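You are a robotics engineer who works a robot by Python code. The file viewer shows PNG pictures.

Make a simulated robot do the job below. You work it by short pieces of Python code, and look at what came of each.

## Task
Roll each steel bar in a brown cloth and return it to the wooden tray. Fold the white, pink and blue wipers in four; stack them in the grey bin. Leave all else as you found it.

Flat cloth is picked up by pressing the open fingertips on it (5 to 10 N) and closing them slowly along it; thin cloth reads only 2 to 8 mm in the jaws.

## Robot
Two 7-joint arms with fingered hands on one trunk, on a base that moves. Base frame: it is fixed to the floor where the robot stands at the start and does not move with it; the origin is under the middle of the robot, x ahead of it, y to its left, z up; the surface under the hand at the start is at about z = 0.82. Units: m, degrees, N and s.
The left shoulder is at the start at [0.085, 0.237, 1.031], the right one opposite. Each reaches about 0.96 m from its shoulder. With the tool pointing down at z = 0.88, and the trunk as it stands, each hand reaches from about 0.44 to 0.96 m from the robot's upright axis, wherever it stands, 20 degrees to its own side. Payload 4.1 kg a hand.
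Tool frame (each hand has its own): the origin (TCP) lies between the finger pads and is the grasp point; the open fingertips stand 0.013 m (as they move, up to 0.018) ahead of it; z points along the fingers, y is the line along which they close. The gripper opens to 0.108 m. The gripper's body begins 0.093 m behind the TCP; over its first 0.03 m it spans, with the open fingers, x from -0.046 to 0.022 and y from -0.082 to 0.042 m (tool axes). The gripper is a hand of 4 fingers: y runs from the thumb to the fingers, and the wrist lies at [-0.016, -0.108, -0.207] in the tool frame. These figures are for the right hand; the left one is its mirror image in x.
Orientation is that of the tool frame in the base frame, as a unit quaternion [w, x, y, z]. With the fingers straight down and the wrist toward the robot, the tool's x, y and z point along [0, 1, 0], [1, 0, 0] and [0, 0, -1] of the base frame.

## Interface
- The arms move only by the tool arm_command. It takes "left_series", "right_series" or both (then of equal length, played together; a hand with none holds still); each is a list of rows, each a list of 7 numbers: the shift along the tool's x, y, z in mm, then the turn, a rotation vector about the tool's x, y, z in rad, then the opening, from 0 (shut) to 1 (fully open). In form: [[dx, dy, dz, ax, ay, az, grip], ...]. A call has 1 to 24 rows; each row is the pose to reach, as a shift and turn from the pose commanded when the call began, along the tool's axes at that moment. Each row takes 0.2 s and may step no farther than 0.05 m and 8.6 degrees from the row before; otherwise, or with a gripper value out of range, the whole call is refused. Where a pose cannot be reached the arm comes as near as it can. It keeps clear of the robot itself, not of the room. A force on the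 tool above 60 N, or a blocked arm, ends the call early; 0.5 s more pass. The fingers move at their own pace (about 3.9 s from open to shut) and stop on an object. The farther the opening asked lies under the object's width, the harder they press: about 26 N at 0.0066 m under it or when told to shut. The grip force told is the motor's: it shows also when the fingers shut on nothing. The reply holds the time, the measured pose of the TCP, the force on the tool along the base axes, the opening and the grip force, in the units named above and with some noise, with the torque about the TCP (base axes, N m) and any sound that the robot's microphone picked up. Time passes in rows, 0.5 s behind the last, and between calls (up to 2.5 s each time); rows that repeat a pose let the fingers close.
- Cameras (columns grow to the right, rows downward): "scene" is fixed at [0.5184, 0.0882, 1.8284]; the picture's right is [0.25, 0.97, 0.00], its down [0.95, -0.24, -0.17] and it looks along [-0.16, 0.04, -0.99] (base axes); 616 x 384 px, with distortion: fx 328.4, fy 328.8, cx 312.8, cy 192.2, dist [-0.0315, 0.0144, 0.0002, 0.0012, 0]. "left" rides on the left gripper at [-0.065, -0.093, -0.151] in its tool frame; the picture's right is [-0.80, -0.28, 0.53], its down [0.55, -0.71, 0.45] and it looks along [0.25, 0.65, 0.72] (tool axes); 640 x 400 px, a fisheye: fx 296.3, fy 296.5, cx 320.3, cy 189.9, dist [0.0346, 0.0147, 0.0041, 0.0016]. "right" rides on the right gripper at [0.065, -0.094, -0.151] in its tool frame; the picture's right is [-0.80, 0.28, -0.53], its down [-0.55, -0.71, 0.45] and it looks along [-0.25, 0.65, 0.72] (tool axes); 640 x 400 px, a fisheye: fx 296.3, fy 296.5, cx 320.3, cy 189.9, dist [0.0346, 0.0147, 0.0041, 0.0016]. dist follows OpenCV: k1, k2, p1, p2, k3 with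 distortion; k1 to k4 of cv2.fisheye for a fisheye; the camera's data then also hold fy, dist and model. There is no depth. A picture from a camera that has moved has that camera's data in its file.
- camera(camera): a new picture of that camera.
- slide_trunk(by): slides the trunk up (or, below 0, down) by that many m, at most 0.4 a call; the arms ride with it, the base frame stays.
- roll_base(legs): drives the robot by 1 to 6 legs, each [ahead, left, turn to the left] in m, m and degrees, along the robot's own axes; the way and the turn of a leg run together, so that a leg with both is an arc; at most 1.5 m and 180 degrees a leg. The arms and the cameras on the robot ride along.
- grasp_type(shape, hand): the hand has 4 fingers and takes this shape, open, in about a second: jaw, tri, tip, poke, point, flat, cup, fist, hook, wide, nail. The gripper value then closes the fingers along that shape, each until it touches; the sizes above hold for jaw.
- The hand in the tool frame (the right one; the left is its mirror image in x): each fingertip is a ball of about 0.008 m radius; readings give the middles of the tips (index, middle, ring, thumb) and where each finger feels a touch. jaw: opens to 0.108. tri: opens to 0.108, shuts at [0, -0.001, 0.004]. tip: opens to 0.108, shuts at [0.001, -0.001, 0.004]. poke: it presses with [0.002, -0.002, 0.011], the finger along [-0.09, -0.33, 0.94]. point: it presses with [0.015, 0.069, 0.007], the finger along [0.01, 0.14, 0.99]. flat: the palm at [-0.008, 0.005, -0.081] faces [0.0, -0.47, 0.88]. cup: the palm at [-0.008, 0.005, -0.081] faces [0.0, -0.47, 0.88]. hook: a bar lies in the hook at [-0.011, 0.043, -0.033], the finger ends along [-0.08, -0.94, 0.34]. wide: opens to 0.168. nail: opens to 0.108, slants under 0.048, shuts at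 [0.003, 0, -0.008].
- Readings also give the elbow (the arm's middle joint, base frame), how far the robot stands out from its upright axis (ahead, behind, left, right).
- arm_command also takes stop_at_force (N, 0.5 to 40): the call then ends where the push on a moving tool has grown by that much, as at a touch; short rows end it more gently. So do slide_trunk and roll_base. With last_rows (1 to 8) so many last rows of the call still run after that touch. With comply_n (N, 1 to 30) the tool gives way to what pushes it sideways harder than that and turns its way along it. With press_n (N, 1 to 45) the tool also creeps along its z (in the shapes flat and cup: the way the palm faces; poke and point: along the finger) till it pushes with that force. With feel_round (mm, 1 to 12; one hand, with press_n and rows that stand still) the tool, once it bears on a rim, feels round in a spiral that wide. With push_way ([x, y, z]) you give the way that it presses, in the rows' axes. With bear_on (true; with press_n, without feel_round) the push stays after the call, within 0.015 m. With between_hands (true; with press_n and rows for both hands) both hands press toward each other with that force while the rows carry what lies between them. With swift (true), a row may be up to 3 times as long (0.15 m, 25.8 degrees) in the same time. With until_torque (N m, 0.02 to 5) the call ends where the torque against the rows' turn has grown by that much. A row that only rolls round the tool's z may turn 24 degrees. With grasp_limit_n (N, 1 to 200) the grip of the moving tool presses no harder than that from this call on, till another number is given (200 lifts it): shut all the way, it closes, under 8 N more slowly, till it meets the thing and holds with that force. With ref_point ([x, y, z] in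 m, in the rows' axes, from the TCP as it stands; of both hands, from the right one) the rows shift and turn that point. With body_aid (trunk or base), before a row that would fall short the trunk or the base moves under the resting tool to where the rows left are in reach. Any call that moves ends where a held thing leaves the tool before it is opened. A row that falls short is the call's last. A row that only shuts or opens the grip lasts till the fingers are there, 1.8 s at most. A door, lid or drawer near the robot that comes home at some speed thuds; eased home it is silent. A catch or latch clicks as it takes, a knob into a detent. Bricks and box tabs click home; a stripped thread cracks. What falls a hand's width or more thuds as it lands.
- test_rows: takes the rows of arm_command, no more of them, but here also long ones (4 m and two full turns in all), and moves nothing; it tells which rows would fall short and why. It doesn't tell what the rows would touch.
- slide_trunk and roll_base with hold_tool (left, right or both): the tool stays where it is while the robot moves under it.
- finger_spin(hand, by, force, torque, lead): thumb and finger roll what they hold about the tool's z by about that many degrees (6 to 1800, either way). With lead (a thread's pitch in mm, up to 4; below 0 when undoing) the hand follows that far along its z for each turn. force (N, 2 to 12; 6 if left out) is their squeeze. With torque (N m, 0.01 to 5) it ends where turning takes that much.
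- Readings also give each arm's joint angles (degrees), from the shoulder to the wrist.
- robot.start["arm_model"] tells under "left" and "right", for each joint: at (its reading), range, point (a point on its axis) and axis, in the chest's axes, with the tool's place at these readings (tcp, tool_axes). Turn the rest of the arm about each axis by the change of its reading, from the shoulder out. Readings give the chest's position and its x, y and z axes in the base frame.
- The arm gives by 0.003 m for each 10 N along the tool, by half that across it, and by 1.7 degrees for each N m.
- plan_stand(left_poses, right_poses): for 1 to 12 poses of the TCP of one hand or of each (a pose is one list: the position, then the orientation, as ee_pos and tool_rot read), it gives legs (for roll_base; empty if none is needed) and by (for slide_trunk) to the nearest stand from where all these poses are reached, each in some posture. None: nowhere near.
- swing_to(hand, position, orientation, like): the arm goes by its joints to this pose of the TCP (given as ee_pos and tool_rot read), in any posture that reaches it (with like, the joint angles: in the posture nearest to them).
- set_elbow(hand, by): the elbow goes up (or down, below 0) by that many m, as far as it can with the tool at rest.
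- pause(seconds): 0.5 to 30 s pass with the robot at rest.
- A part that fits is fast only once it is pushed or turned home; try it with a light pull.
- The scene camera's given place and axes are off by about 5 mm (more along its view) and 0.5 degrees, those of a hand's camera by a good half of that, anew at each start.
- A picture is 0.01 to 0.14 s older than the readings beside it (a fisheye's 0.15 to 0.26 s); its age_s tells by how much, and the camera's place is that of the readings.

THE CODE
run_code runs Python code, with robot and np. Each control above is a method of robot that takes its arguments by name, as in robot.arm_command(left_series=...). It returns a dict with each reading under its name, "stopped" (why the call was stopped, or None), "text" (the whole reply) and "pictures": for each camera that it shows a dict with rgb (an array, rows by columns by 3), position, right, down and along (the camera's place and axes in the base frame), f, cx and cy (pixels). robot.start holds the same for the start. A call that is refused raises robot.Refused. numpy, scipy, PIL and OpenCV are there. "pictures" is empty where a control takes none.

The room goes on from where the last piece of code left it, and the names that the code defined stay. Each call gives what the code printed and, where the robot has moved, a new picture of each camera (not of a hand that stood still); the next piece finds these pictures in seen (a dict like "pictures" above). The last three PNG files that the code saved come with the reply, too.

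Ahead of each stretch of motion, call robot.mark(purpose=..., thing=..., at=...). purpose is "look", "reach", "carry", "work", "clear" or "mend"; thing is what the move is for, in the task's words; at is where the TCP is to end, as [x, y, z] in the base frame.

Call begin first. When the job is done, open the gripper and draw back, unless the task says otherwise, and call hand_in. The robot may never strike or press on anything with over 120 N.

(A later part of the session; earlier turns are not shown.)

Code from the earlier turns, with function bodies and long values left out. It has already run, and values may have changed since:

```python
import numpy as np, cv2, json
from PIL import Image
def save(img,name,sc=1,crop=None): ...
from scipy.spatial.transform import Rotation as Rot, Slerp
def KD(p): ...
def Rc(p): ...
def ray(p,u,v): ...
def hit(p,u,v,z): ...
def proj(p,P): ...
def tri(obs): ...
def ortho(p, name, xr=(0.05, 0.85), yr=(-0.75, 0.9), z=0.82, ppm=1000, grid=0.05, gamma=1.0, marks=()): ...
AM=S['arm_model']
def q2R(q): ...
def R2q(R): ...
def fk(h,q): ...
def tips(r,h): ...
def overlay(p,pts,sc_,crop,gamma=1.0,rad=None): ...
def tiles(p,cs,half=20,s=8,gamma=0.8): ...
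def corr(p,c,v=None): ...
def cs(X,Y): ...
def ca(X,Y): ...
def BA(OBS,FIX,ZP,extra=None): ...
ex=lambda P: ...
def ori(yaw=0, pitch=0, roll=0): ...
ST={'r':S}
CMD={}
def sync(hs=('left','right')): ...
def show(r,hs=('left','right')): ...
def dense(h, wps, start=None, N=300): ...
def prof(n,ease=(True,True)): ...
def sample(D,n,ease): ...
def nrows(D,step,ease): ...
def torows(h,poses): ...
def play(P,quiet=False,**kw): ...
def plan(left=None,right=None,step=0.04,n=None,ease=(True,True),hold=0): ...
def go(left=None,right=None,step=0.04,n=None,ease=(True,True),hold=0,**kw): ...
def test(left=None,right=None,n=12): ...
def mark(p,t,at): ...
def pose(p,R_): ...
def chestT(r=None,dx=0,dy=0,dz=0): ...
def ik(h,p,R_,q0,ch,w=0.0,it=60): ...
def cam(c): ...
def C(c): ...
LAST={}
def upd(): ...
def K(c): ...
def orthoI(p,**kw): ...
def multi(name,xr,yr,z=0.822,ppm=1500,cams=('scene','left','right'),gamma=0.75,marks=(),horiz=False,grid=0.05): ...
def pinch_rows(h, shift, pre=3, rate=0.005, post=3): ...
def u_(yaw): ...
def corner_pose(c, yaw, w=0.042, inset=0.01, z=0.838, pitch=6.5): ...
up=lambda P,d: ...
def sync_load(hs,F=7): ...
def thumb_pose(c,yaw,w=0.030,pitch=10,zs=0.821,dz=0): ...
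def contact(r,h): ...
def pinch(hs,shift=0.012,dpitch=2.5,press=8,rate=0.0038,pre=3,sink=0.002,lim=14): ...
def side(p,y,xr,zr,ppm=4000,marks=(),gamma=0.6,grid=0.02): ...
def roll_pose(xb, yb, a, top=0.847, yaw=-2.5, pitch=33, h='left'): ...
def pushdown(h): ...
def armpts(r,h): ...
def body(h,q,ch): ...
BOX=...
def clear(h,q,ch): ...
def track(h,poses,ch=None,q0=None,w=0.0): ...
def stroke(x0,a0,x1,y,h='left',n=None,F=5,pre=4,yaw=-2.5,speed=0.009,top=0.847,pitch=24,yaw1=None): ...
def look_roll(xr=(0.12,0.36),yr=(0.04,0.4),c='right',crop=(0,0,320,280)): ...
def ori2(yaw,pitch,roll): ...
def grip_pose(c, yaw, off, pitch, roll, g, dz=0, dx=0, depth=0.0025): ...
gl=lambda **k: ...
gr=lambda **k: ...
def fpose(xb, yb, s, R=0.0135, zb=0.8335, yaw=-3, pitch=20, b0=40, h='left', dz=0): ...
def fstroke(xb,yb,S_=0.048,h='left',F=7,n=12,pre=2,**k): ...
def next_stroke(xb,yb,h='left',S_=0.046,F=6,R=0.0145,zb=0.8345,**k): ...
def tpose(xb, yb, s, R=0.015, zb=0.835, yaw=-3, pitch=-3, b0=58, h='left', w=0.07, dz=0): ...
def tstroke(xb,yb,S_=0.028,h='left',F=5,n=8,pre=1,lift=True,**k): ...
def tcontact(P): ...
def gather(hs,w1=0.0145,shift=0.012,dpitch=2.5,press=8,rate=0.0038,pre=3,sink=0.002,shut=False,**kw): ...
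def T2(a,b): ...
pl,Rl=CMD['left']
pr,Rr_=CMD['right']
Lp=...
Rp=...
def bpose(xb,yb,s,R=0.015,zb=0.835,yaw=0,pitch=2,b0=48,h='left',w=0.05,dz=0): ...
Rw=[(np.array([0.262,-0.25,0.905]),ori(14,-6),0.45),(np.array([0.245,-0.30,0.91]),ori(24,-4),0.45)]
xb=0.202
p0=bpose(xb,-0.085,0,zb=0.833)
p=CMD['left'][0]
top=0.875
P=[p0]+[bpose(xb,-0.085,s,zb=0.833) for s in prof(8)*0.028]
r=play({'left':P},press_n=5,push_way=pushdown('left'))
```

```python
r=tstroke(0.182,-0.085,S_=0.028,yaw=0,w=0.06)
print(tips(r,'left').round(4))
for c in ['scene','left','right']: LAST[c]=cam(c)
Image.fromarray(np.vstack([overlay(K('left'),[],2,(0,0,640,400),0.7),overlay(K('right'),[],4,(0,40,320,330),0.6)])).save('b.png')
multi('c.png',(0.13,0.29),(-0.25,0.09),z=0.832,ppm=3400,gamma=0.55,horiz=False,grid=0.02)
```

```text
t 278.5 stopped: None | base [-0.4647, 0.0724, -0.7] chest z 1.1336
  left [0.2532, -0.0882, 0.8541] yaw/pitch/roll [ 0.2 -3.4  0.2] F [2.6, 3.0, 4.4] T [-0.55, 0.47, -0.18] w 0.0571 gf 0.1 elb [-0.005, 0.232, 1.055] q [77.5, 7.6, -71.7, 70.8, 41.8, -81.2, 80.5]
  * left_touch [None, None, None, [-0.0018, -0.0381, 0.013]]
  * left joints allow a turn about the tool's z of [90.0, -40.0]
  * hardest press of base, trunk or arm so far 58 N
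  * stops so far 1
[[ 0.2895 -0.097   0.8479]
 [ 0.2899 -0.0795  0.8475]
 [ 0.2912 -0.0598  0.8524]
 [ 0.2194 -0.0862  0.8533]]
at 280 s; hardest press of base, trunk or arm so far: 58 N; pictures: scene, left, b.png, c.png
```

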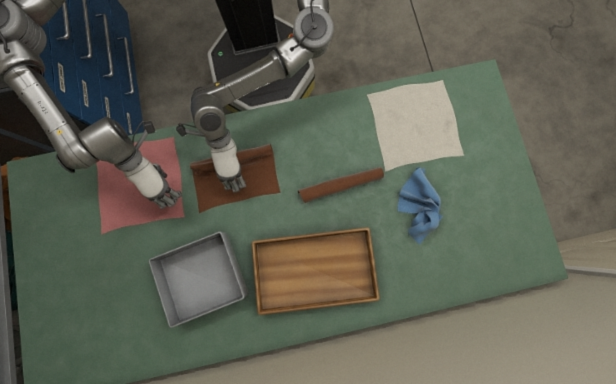

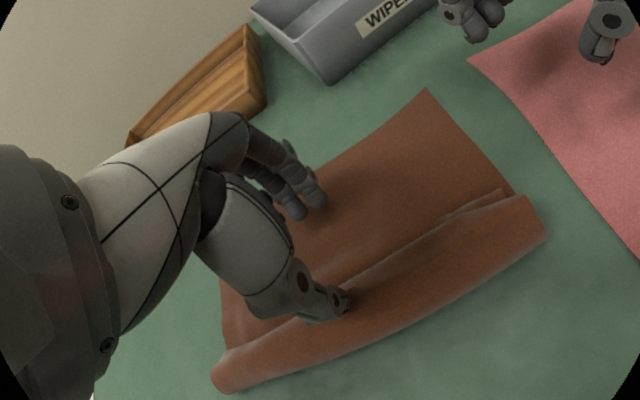

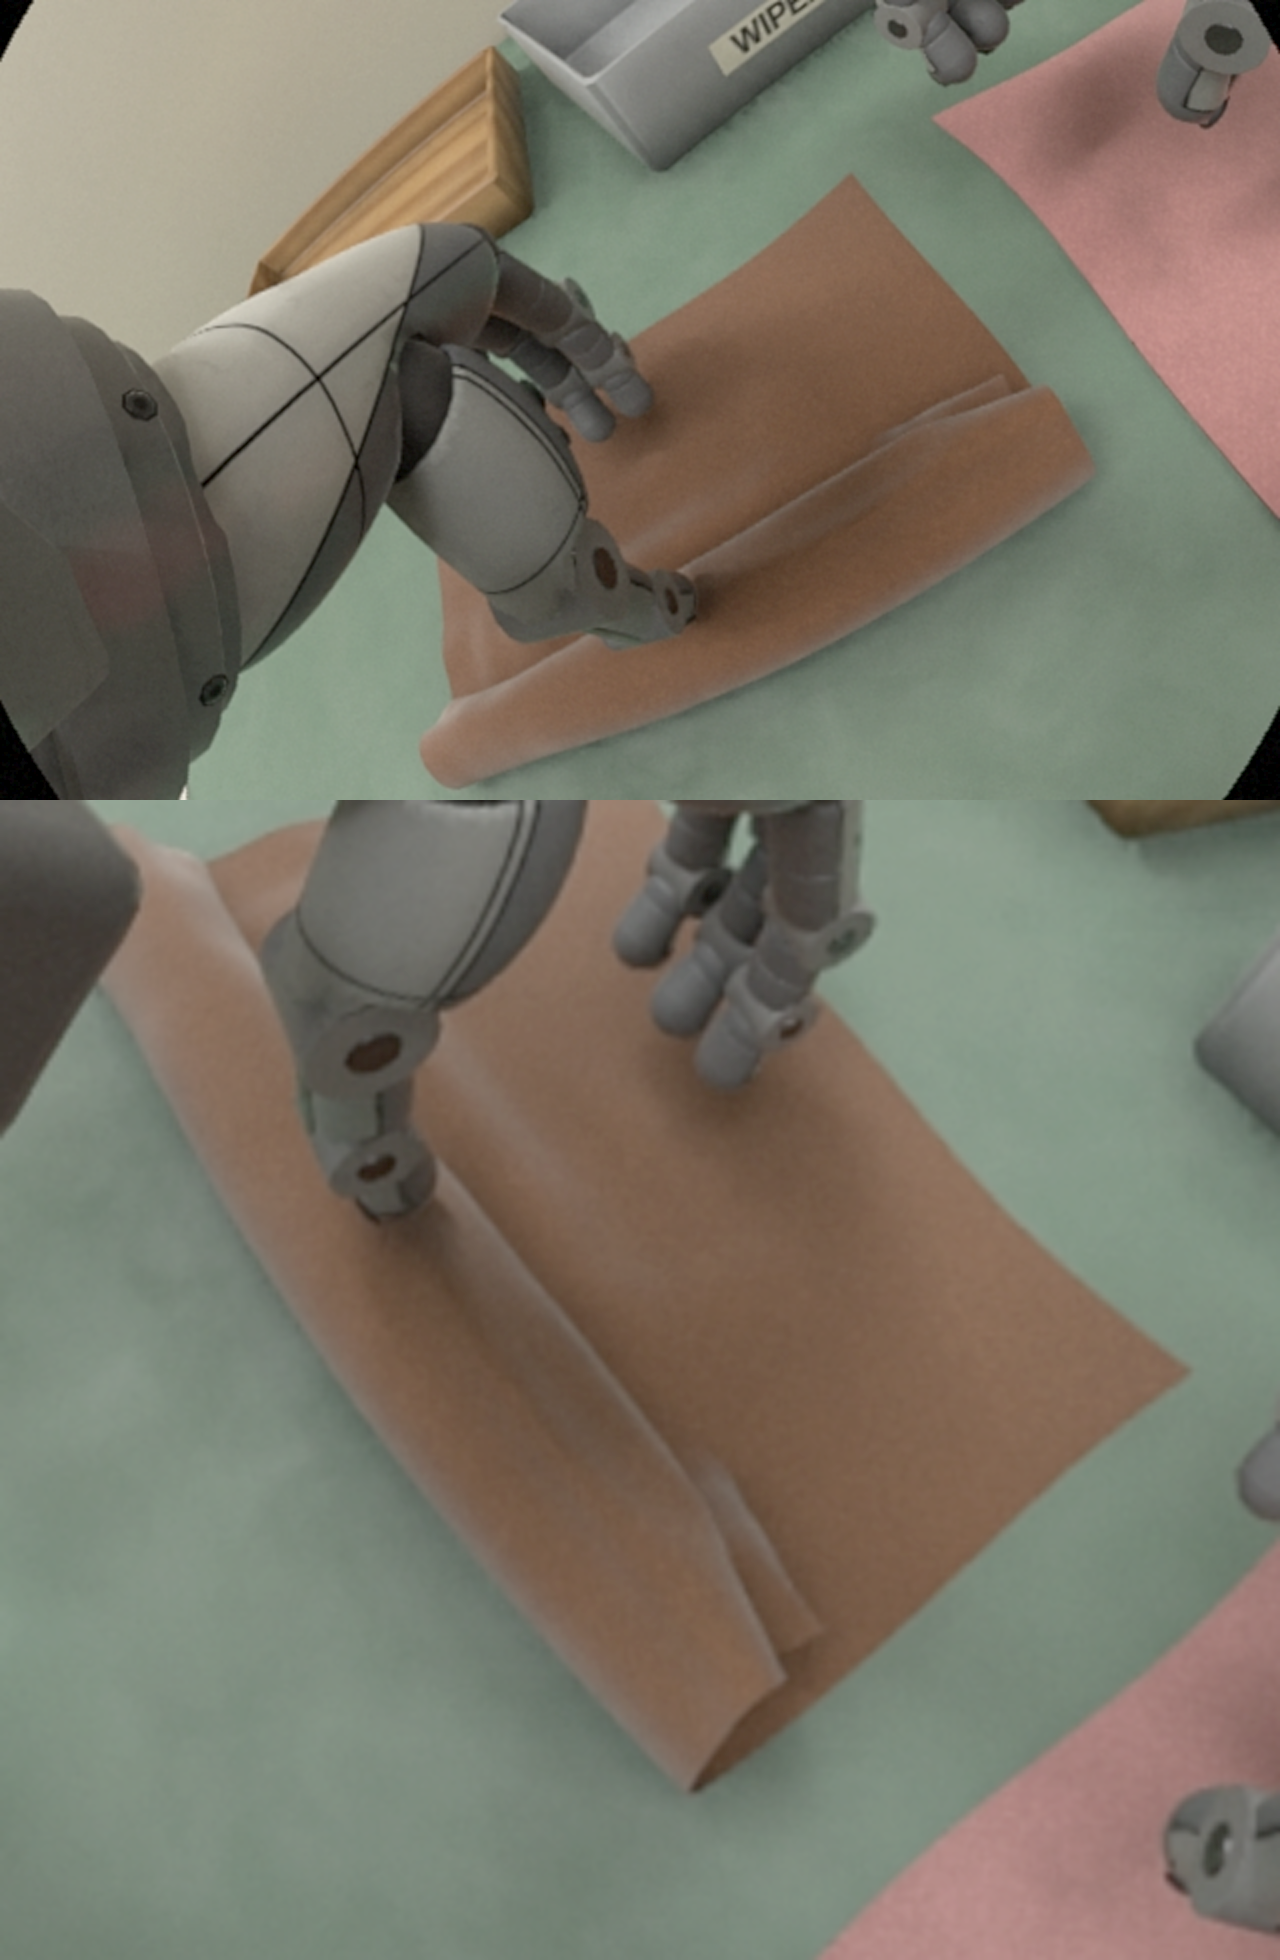

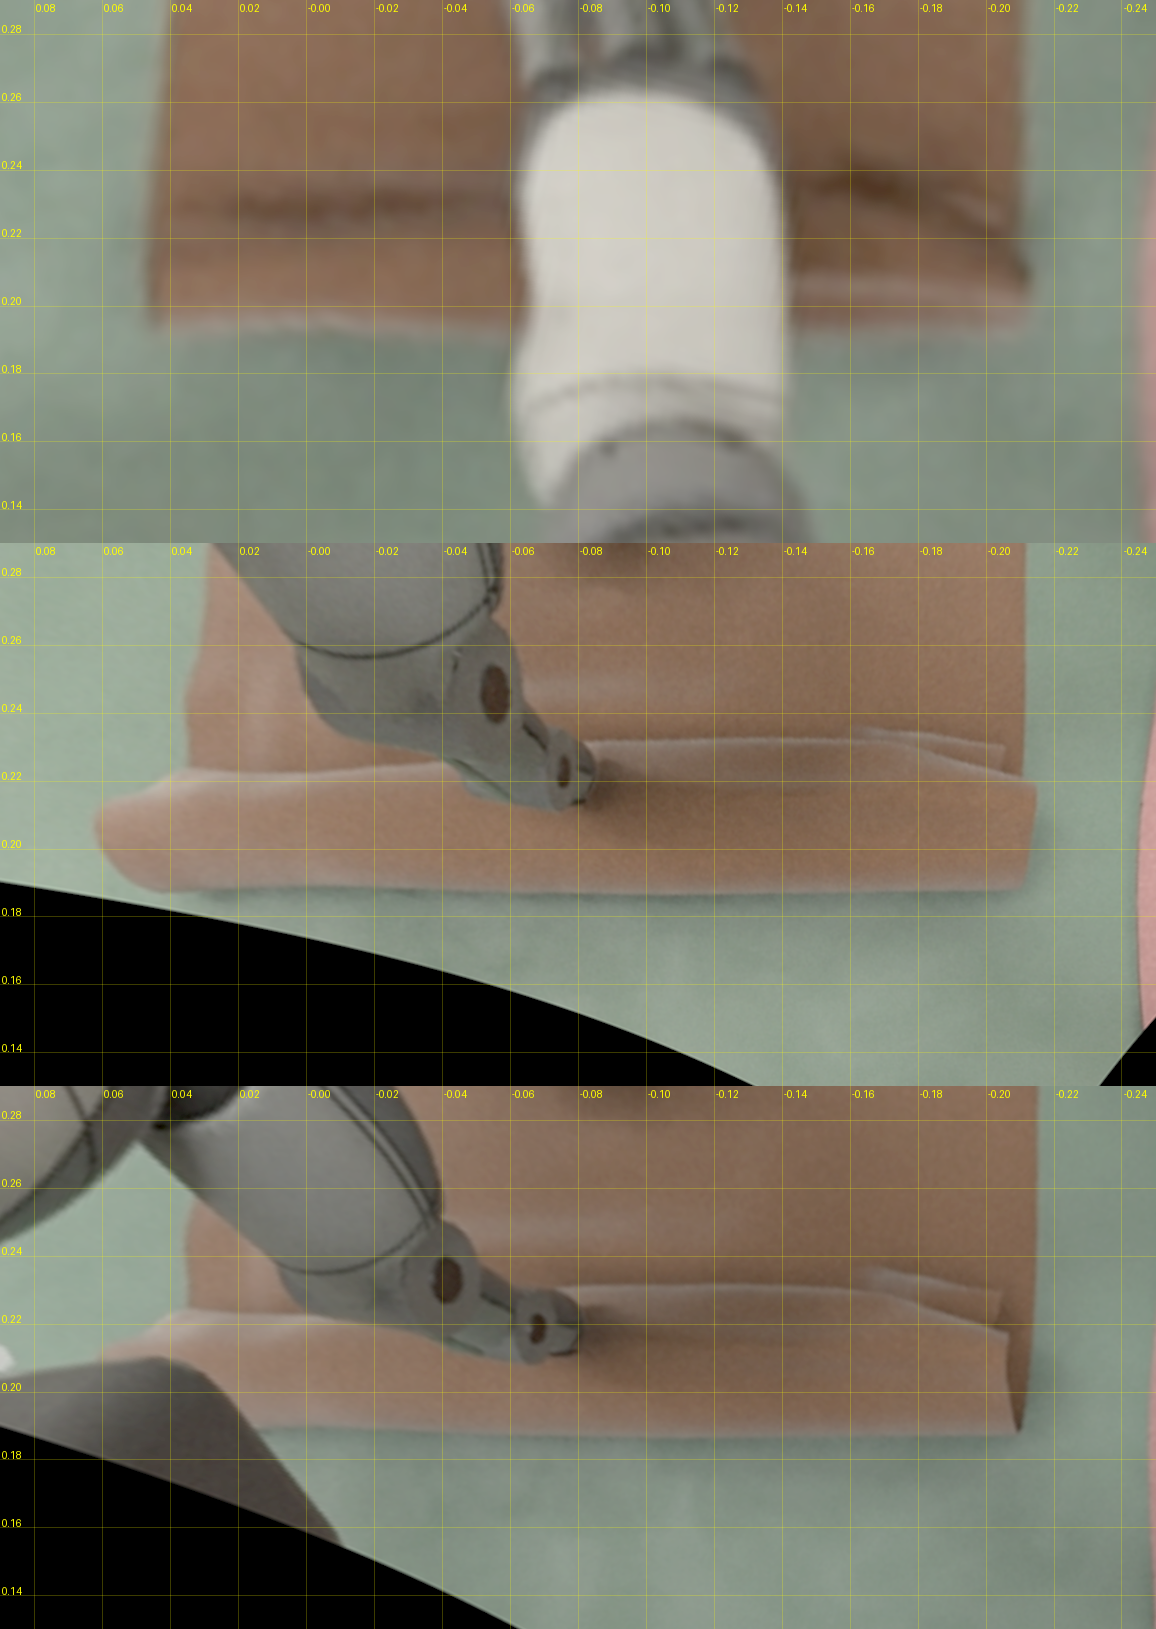

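```python
r=tstroke(0.208,-0.085,S_=0.030,yaw=0,w=0.06,R=0.016,zb=0.835); print(tips(r,'left')[3].round(4))
r=tstroke(0.238,-0.085,S_=0.030,yaw=0,w=0.06,R=0.017,zb=0.836); print(tips(r,'left')[3].round(4))
for c in ['scene','left','right']: LAST[c]=cam(c)
multi('c.png',(0.21,0.37),(-0.25,0.09),z=0.835,ppm=3400,gamma=0.55,horiz=False,grid=0.02)
```

```text
t 283.5 stopped: None | base [-0.4648, 0.0724, -0.7] chest z 1.1336
  left [0.2799, -0.0888, 0.8557] yaw/pitch/roll [ 0.2 -3.5  0.1] F [2.8, 3.0, 6.5] T [-0.48, 0.59, -0.09] w 0.058 gf 0.0 elb [-0.008, 0.214, 1.059] q [78.7, 5.1, -70.3, 62.3, 42.6, -77.7, 75.7]
  * left_touch [None, None, None, [-0.0006, -0.0401, 0.0118]]
  * left joints allow a turn about the tool's z of [80.0, -30.0]
  * hardest press of base, trunk or arm so far 58 N
  * stops so far 1
[ 0.2438 -0.0863  0.8554]
t 287.7 stopped: None | base [-0.4648, 0.0724, -0.7] chest z 1.1337
  left [0.3096, -0.0892, 0.8562] yaw/pitch/roll [ 0.1 -3.  -0.1] F [1.9, 2.9, 8.8] T [-0.4, 0.62, -0.14] w 0.0586 gf 0.1 elb [-0.014, 0.189, 1.065] q [80.4, 1.6, -69.3, 51.4, 43.6, -72.8, 70.2]
  * left joints allow a turn about the tool's z of [60.0, -20.0]
  * hardest press of base, trunk or arm so far 58 N
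  * stops so far 1
[ 0.2727 -0.0856  0.8548]
at 288 s; hardest press of base, trunk or arm so far: 58 N; pictures: scene, left, c.png
```

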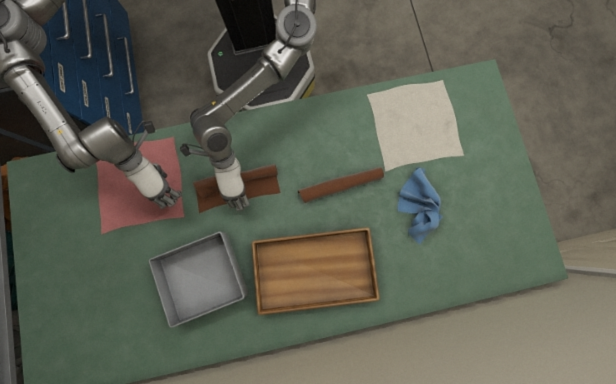

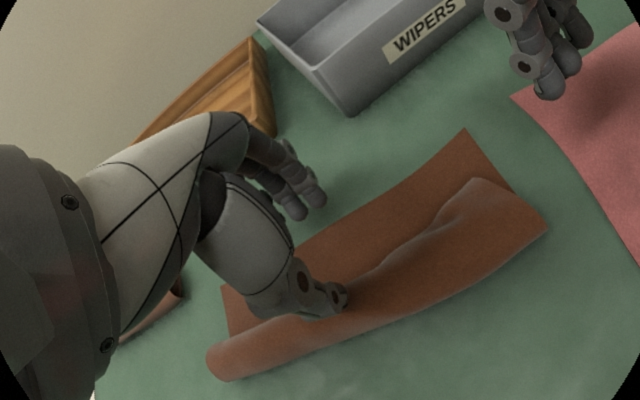

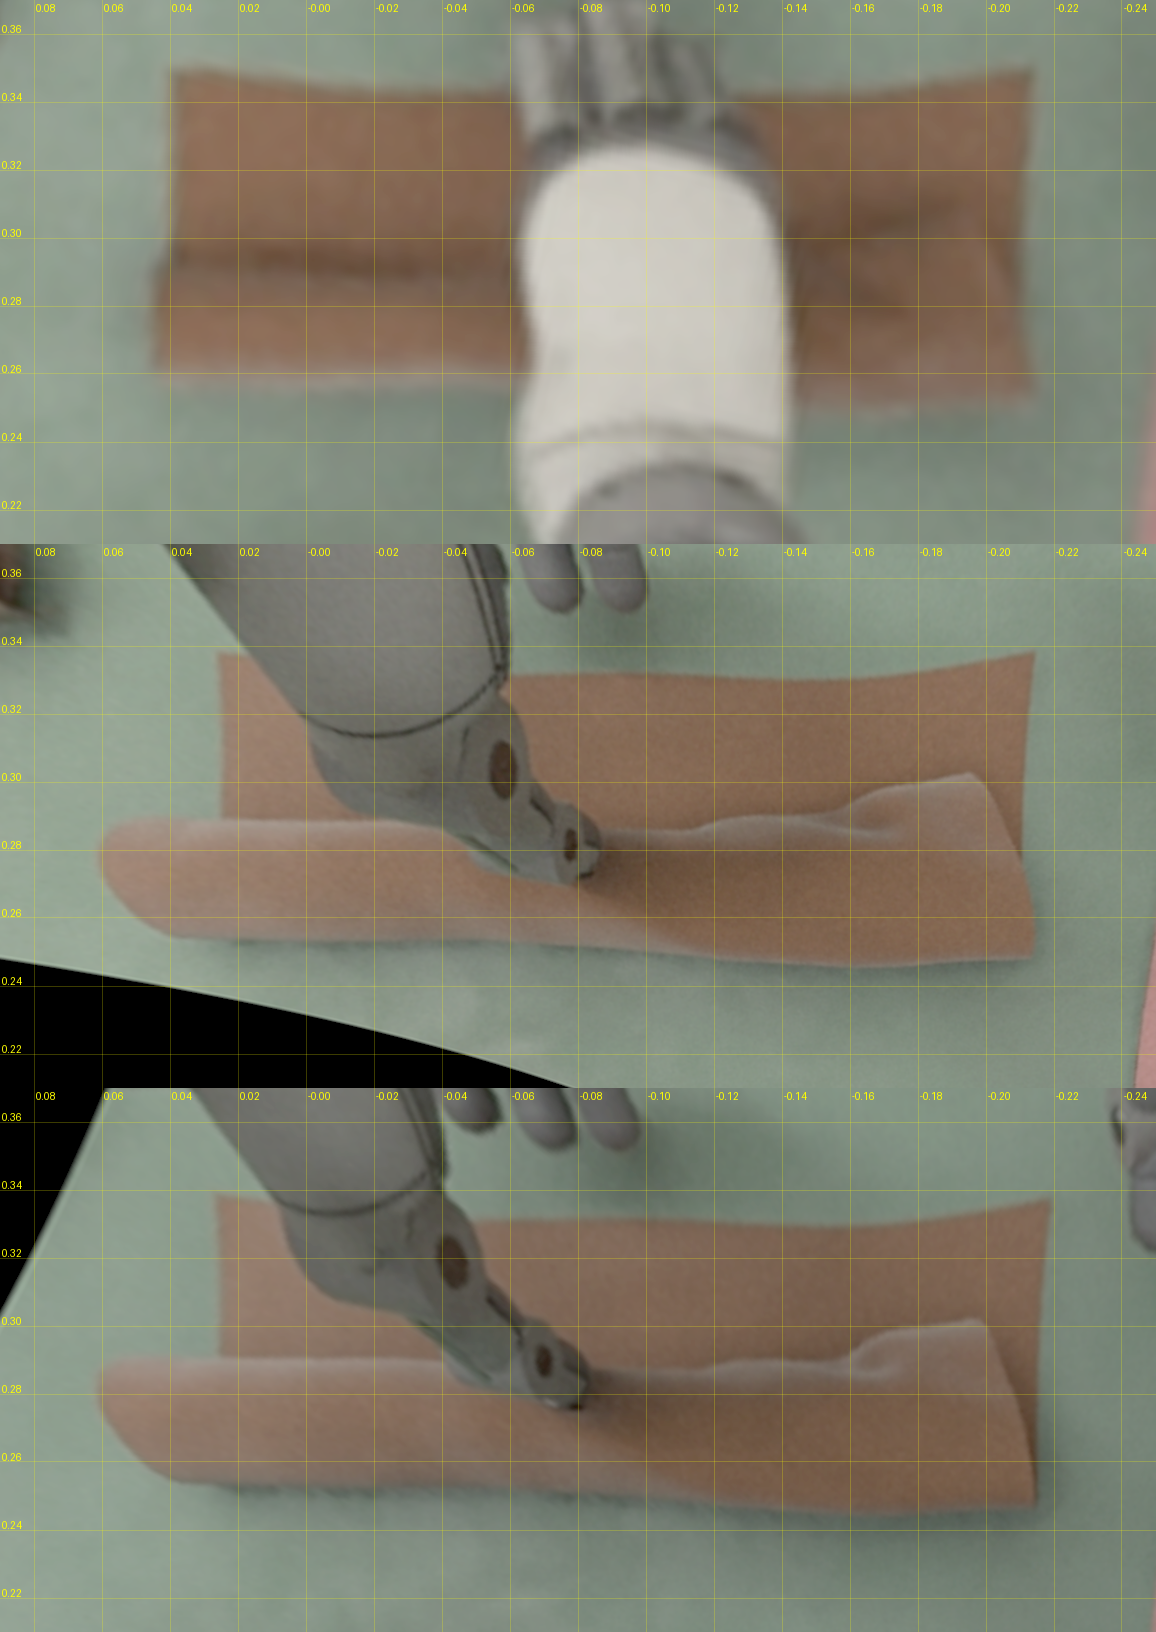

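```python
print(BOX)
for h in('left','right'):
    print([(j['range']) for j in robot.start['arm_model'][h]['joints']] if 'joints' in robot.start['arm_model'][h] else robot.start['arm_model'][h].keys())
show(ST['r'])
```

```text
{'table': ((0.05, -0.8, 0.0), (0.82, 0.85, 0.82)), 'tray': ((0.47, -0.1, 0.8), (0.73, 0.27, 0.86)), 'bin': ((0.42, -0.36, 0.8), (0.65, -0.11, 0.91)), 'wall': ((0.78, -2, 0), (2, 2, 3)), 'cab': ((-1.2, -1.5, 0), (-0.15, -0.62, 0.95))}
dict_keys(['at', 'range', 'point', 'axis', 'slides', 'tcp', 'tool_axes'])
dict_keys(['at', 'range', 'point', 'axis', 'slides', 'tcp', 'tool_axes'])
t 287.7 stopped: None | base [-0.4648, 0.0724, -0.7] chest z 1.1337
  left [0.3096, -0.0892, 0.8562] yaw/pitch/roll [ 0.1 -3.  -0.1] F [1.9, 2.9, 8.8] T [-0.4, 0.62, -0.14] w 0.0586 gf 0.1 elb [-0.014, 0.189, 1.065] q [80.4, 1.6, -69.3, 51.4, 43.6, -72.8, 70.2]
  right [0.2588, -0.2581, 0.9059] yaw/pitch/roll [15.4 -5.8  0. ] F [-1.3, -0.3, -0.8] T [0.19, -0.37, -0.01] w 0.0466 gf 0.1 elb [-0.117, -0.448, 1.165] q [73.7, 67.0, -74.2, 74.7, -89.5, 52.4, -171.8]
  * left joints allow a turn about the tool's z of [60.0, -20.0]
  * hardest press of base, trunk or arm so far 58 N
  * stops so far 1
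at 288 s; hardest press of base, trunk or arm so far: 58 N; pictures: none, as the robot has not moved
```

```python
print(AM['left']['range'],AM['right']['range'])
for dx in(0.20,0.25):
    ch=chestT(dx=dx); print('dx',dx)
    q=track('left',[(np.array([0.31,-0.089,0.875]),ori(0,-3)),(np.array([0.285,-0.09,0.85]),ori(0,-3)),(np.array([0.395,-0.09,0.855]),ori(0,-3)),(np.array([0.355,-0.09,0.835]),ori(0,0)),(np.array([0.5,0.0,0.92]),ori(-4,0)),(np.array([0.637,0.08,0.843]),ori(-7.7,0)),(np.array([0.368,0.228,0.835]),ori(2,0)),(np.array([0.56,0.09,0.843]),ori(-7.7,0))],ch)
    q=track('right',[CMD['right']],ch)
```

```text
[[-66.0, 170.0], [-23.0, 147.0], [-147.0, 147.0], [2.0, 144.0], [-164.0, 164.0], [-115.0, 115.0], [-172.0, 172.0]] [[-66.0, 170.0], [-23.0, 147.0], [-147.0, 147.0], [2.0, 144.0], [-164.0, 164.0], [-115.0, 115.0], [-172.0, 172.0]]
dx 0.2
  left [ 0.31  -0.089  0.875] err 0.0000 [  70.   10.  -69.  101.   36. -103.   94.] elb [0.19 0.26 1.01] clear (0.087, 'bin') (0.126, 'table')
  left [ 0.285 -0.09   0.85 ] err 0.0000 [  68.    9.  -72.  104.   33. -104.   97.] elb [0.18 0.26 0.99] clear (0.107, 'table') (0.107, 'table')
  left [ 0.395 -0.09   0.855] err 0.0000 [ 73.   9. -70.  84.  37. -90.  86.] elb [0.19 0.25 1.03] clear (0.113, 'table') (0.128, 'bin')
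  left [ 0.355 -0.09   0.835] err 0.0001 [ 69.  10. -73.  93.  31. -94.  92.] elb [0.19 0.26 1.  ] clear (0.117, 'table') (0.117, 'table')
  left [0.5  0.   0.92] err 0.0000 [ 77.  20. -65.  79.  43. -80.  70.] elb [0.21 0.31 1.07] clear (0.126, 'bin') (0.148, 'bin')
  left [0.637 0.08  0.843] err 0.0018 [ 87.   6. -97.  21.  90. -43.  34.] elb [0.2 0.2 1.1] clear (0.112, 'tray') (0.112, 'tray')
  left [0.368 0.228 0.835] err 0.0000 [  90.   57. -114.  122.   35.  -58.  111.] elb [0.15 0.52 1.21] clear (0.111, 'tray') (0.14, 'table')
  left [0.56  0.09  0.843] err 0.0001 [  94.   28. -112.   72.   67.  -39.   79.] elb [0.22 0.33 1.18] clear (0.113, 'tray') (0.113, 'tray')
  right [ 0.259 -0.258  0.906] err 0.0000 [  70.   91.  -75.  116. -100.   49. -148.] elb [-0.05 -0.52  1.21] clear (0.156, 'bin') (0.224, 'table')
dx 0.25
  left [ 0.31  -0.089  0.875] err 0.0000 [  68.    9.  -70.  109.   35. -110.   99.] elb [0.23 0.26 1.  ] clear (0.083, 'bin') (0.112, 'table')
  left [ 0.285 -0.09   0.85 ] err 0.0000 [  66.    8.  -73.  111.   32. -111.  102.] elb [0.23 0.25 0.98] clear (0.094, 'table') (0.094, 'table')
  left [ 0.395 -0.09   0.855] err 0.0000 [ 71.  10. -70.  94.  35. -97.  91.] elb [0.24 0.26 1.01] clear (0.099, 'table') (0.127, 'table')
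  left [ 0.355 -0.09   0.835] err 0.0001 [  67.   10.  -74.  101.   30. -100.   96.] elb [0.23 0.26 0.99] clear (0.105, 'table') (0.105, 'table')
  left [0.5  0.   0.92] err 0.0000 [ 74.  22. -65.  91.  41. -87.  76.] elb [0.26 0.33 1.06] clear (0.117, 'table') (0.148, 'bin')
  left [0.637 0.08  0.843] err 0.0000 [ 74.  19. -67.  58.  47. -60.  52.] elb [0.26 0.31 1.05] clear (0.112, 'tray') (0.112, 'tray')
  left [0.368 0.228 0.835] err 0.0000 [ 49.  53. -64. 130.  29. -88.  84.] elb [0.14 0.56 1.  ] clear (0.111, 'tray') (0.119, 'table')
  left [0.56  0.09  0.843] err 0.0000 [ 68.  29. -67.  83.  40. -70.  64.] elb [0.24 0.39 1.03] clear (0.113, 'tray') (0.113, 'tray')
  right [ 0.259 -0.258  0.906] err 0.0000 [  69.   97.  -76.  125. -103.   48. -144.] elb [-0.03 -0.53  1.23] clear (0.14, 'bin') (0.224, 'table')
at 288 s; hardest press of base, trunk or arm so far: 58 N; pictures: none, as the robot has not moved
```

```python
sync(['left']); p,R_=CMD['left']
kw=dict(yaw=0,w=0.06,R=0.017,zb=0.836)
p0=tpose(0.268,-0.092,0,**kw)
mark('reach','steel bar in brown cloth',p0[0]+[0,0,0.022])
go(left=[(p+[-0.004,0,0.018],p0[1],p0[2]),(p0[0]+[-0.002,0,0.022],)],step=0.02,quiet=True)
r=robot.roll_base(legs=[[0.24,0,0]],hold_tool='both'); ST['r']=r; sync(); show(r)
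```

```text
t 294.9 stopped: None | base [-0.2225, 0.0707, -0.7] chest z 1.1337
  left [0.278, -0.0964, 0.8685] yaw/pitch/roll [-0.3 -2.1 -0.2] F [1.8, 2.0, 0.3] T [-0.31, 0.19, -0.15] w 0.059 gf 0.0 elb [0.2121, 0.249, 0.989] q [67.0, 7.5, -71.6, 110.7, 32.6, -111.3, 100.5]
  right [0.2559, -0.2597, 0.9064] yaw/pitch/roll [15.4 -5.7 -0. ] F [-0.3, -1.6, -0.5] T [0.18, 0.09, 0.13] w 0.0466 gf 0.1 elb [-0.04, -0.531, 1.223] q [66.8, 95.3, -72.8, 123.5, -103.0, 49.0, -144.2]
  * hardest press of base, trunk or arm so far 58 N
  * stops so far 1
at 295 s; hardest press of base, trunk or arm so far: 58 N; pictures: scene, left
```

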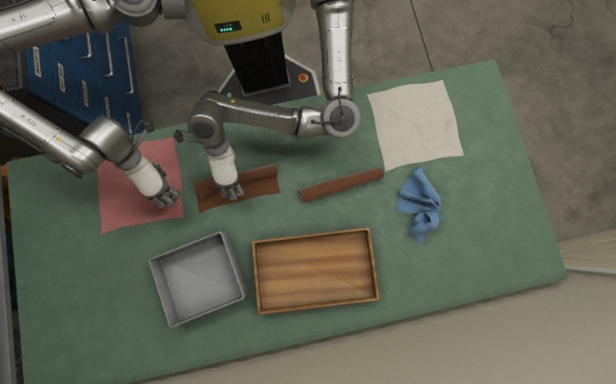

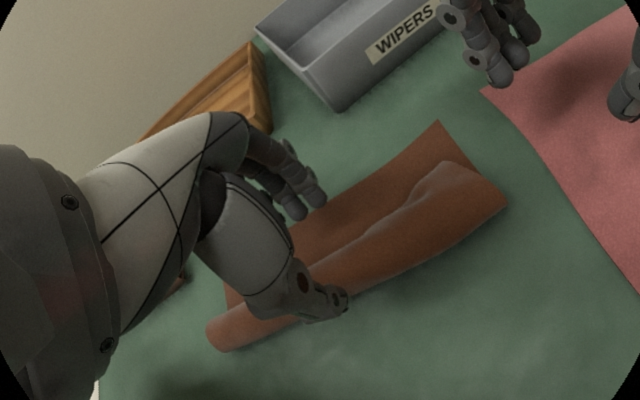

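```python
mark('work','steel bar in brown cloth',tpose(0.268,-0.092,0.03,**kw)[0])
go(left=[(p0[0]+[-0.001,0,0.001],p0[1],p0[2])],n=3,quiet=True)
r=tstroke(0.268,-0.092,S_=0.031,lift=False,**kw); print(tips(r,'left')[3].round(4))
for c in ['scene','left','right']: LAST[c]=cam(c)
multi('c.png',(0.23,0.39),(-0.25,0.09),z=0.835,ppm=3400,gamma=0.55,horiz=False,grid=0.02)
Image.fromarray(overlay(K('right'),[],4,(0,0,340,260),0.6)).save('b.png')
```

```text
t 298.1 stopped: None | base [-0.2226, 0.0707, -0.7] chest z 1.1337
  left [0.3427, -0.0963, 0.8527] yaw/pitch/roll [ 0.2 -3.2  0.2] F [1.6, 1.5, 0.4] T [-0.41, 0.09, -0.03] w 0.0583 gf 0.0 elb [0.226, 0.259, 1.02] q [71.6, 10.4, -73.8, 100.5, 37.1, -99.8, 97.7]
  * left joints allow a turn about the tool's z of [170.0, -90.0]
  * hardest press of base, trunk or arm so far 58 N
  * stops so far 1
[ 0.3062 -0.0929  0.8516]
at 298 s; hardest press of base, trunk or arm so far: 58 N; pictures: scene, left, c.png, b.png
```

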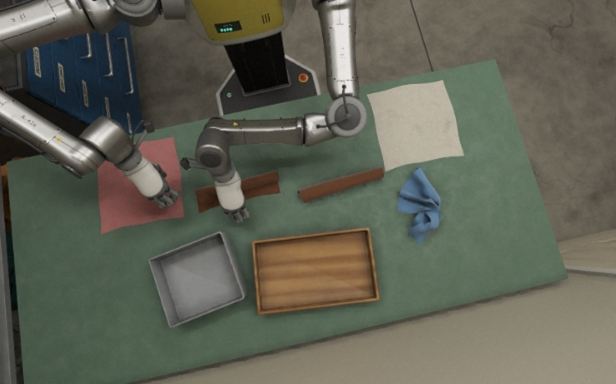

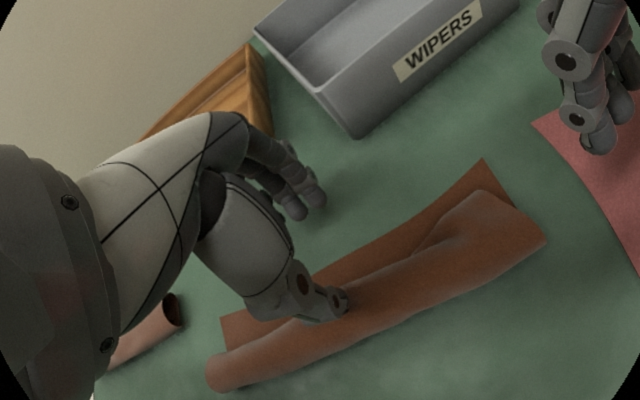

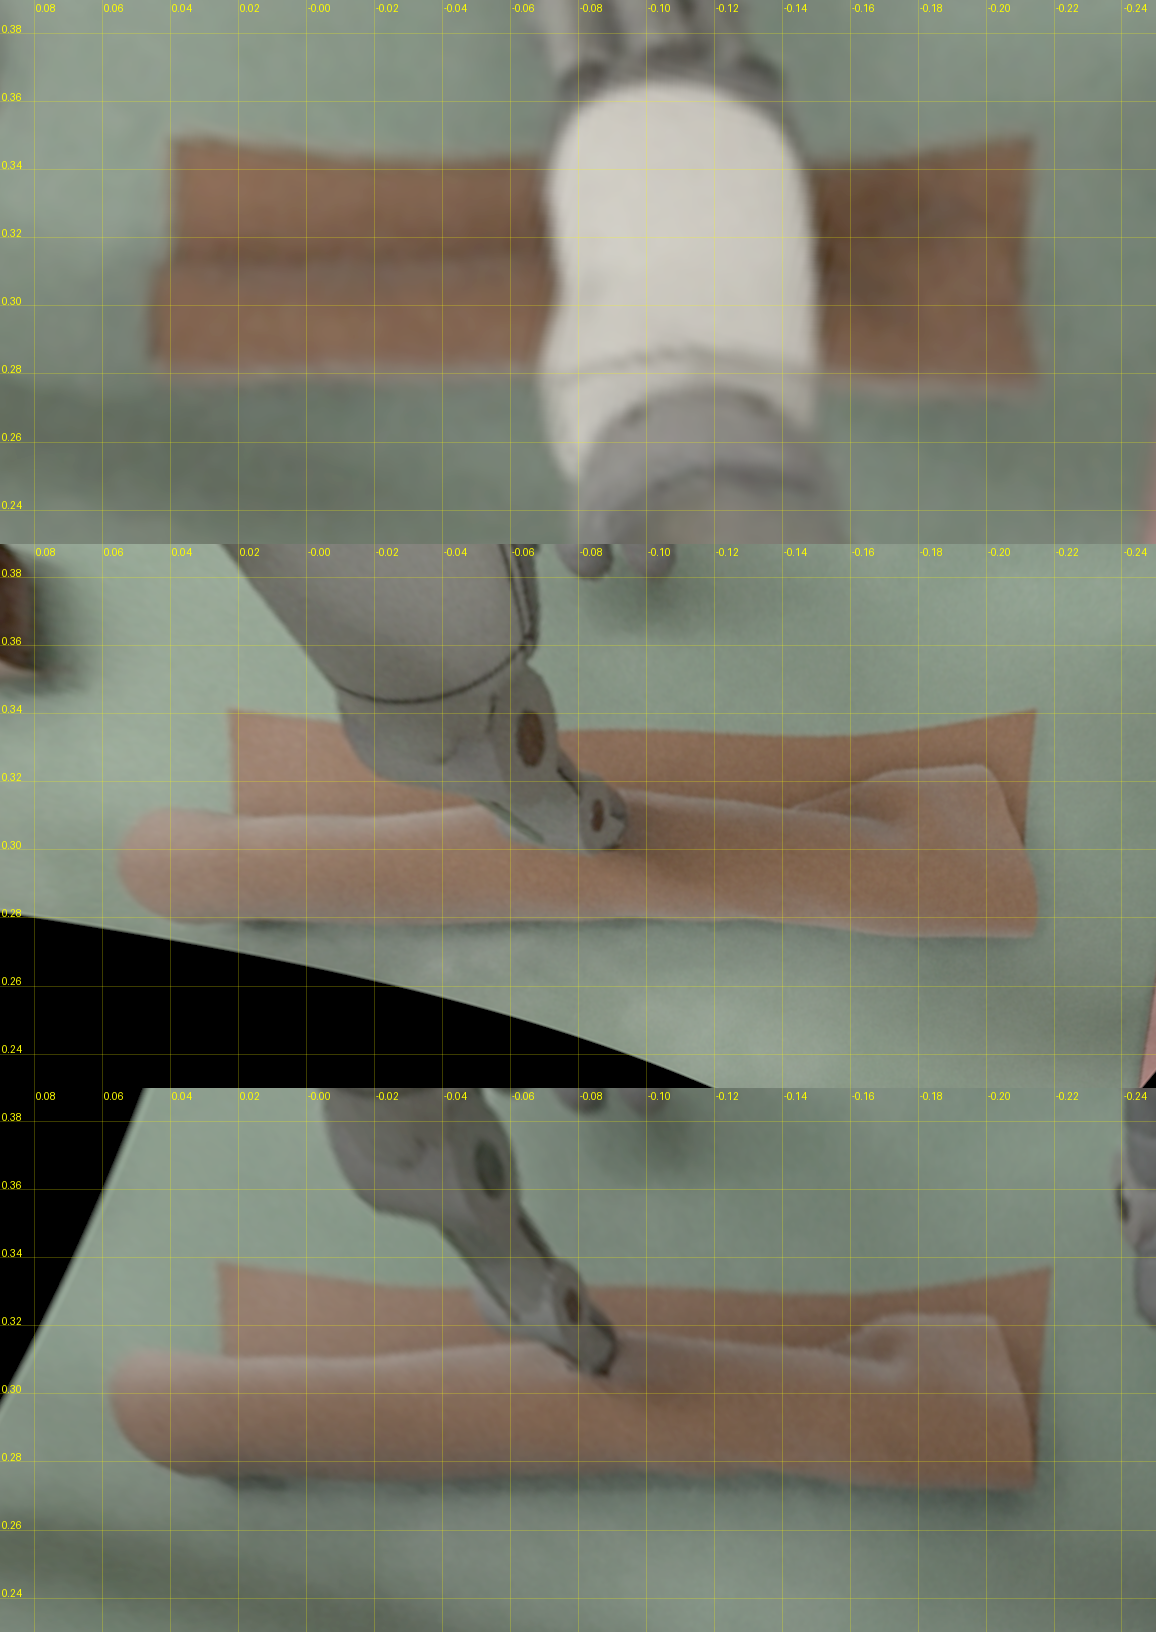

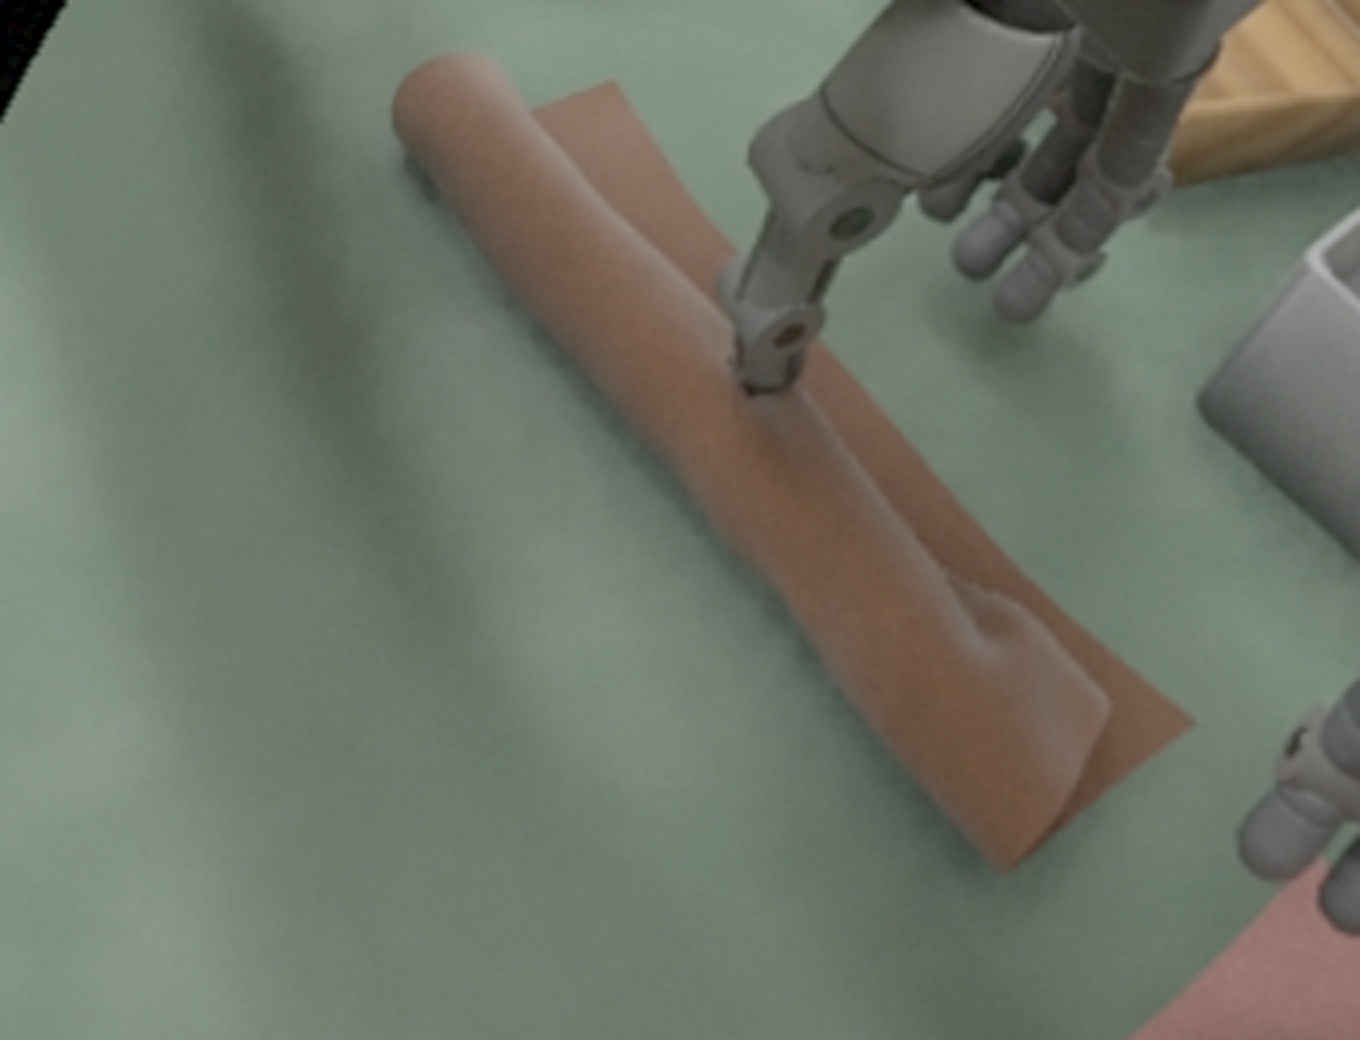

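```python
kw=dict(yaw=0,w=0.048,R=0.017,zb=0.8355)
r=tstroke(0.294,-0.088,S_=0.030,**kw); print(tips(r,'left')[3].round(4))
r=tstroke(0.322,-0.088,S_=0.030,**kw); print(tips(r,'left')[3].round(4))
for c in ['scene','left','right']: LAST[c]=cam(c)
multi('c.png',(0.27,0.43),(-0.25,0.09),z=0.835,ppm=3400,gamma=0.55,horiz=False,grid=0.02)
Image.fromarray(overlay(K('right'),[],4,(0,0,340,260),0.6)).save('b.png')
```

```text
t 302.0 stopped: None | base [-0.2226, 0.0707, -0.7] chest z 1.1342
  left [0.3591, -0.0915, 0.8537] yaw/pitch/roll [-0.3 -2.8 -0.1] F [1.7, 2.3, 0.7] T [-0.52, 0.36, -0.08] w 0.0464 gf 0.0 elb [0.237, 0.269, 1.054] q [76.3, 13.4, -78.2, 99.8, 41.4, -93.8, 100.3]
  * left joints allow a turn about the tool's z of [160.0, -90.0]
  * hardest press of base, trunk or arm so far 58 N
  * stops so far 1
[ 0.3279 -0.0879  0.8521]
t 306.3 stopped: None | base [-0.2226, 0.0707, -0.7] chest z 1.1344
  left [0.388, -0.092, 0.854] yaw/pitch/roll [ 0.2 -3.  -0.1] F [0.6, 1.9, 0.6] T [-0.43, 0.14, 0.02] w 0.047 gf 0.0 elb [0.237, 0.265, 1.057] q [76.8, 13.0, -77.4, 94.4, 41.8, -91.0, 97.0]
  * left joints allow a turn about the tool's z of [140.0, -80.0]
  * hardest press of base, trunk or arm so far 58 N
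  * stops so far 1
[ 0.3559 -0.0885  0.853 ]
at 306 s; hardest press of base, trunk or arm so far: 58 N; pictures: scene, left, c.png, b.png
```

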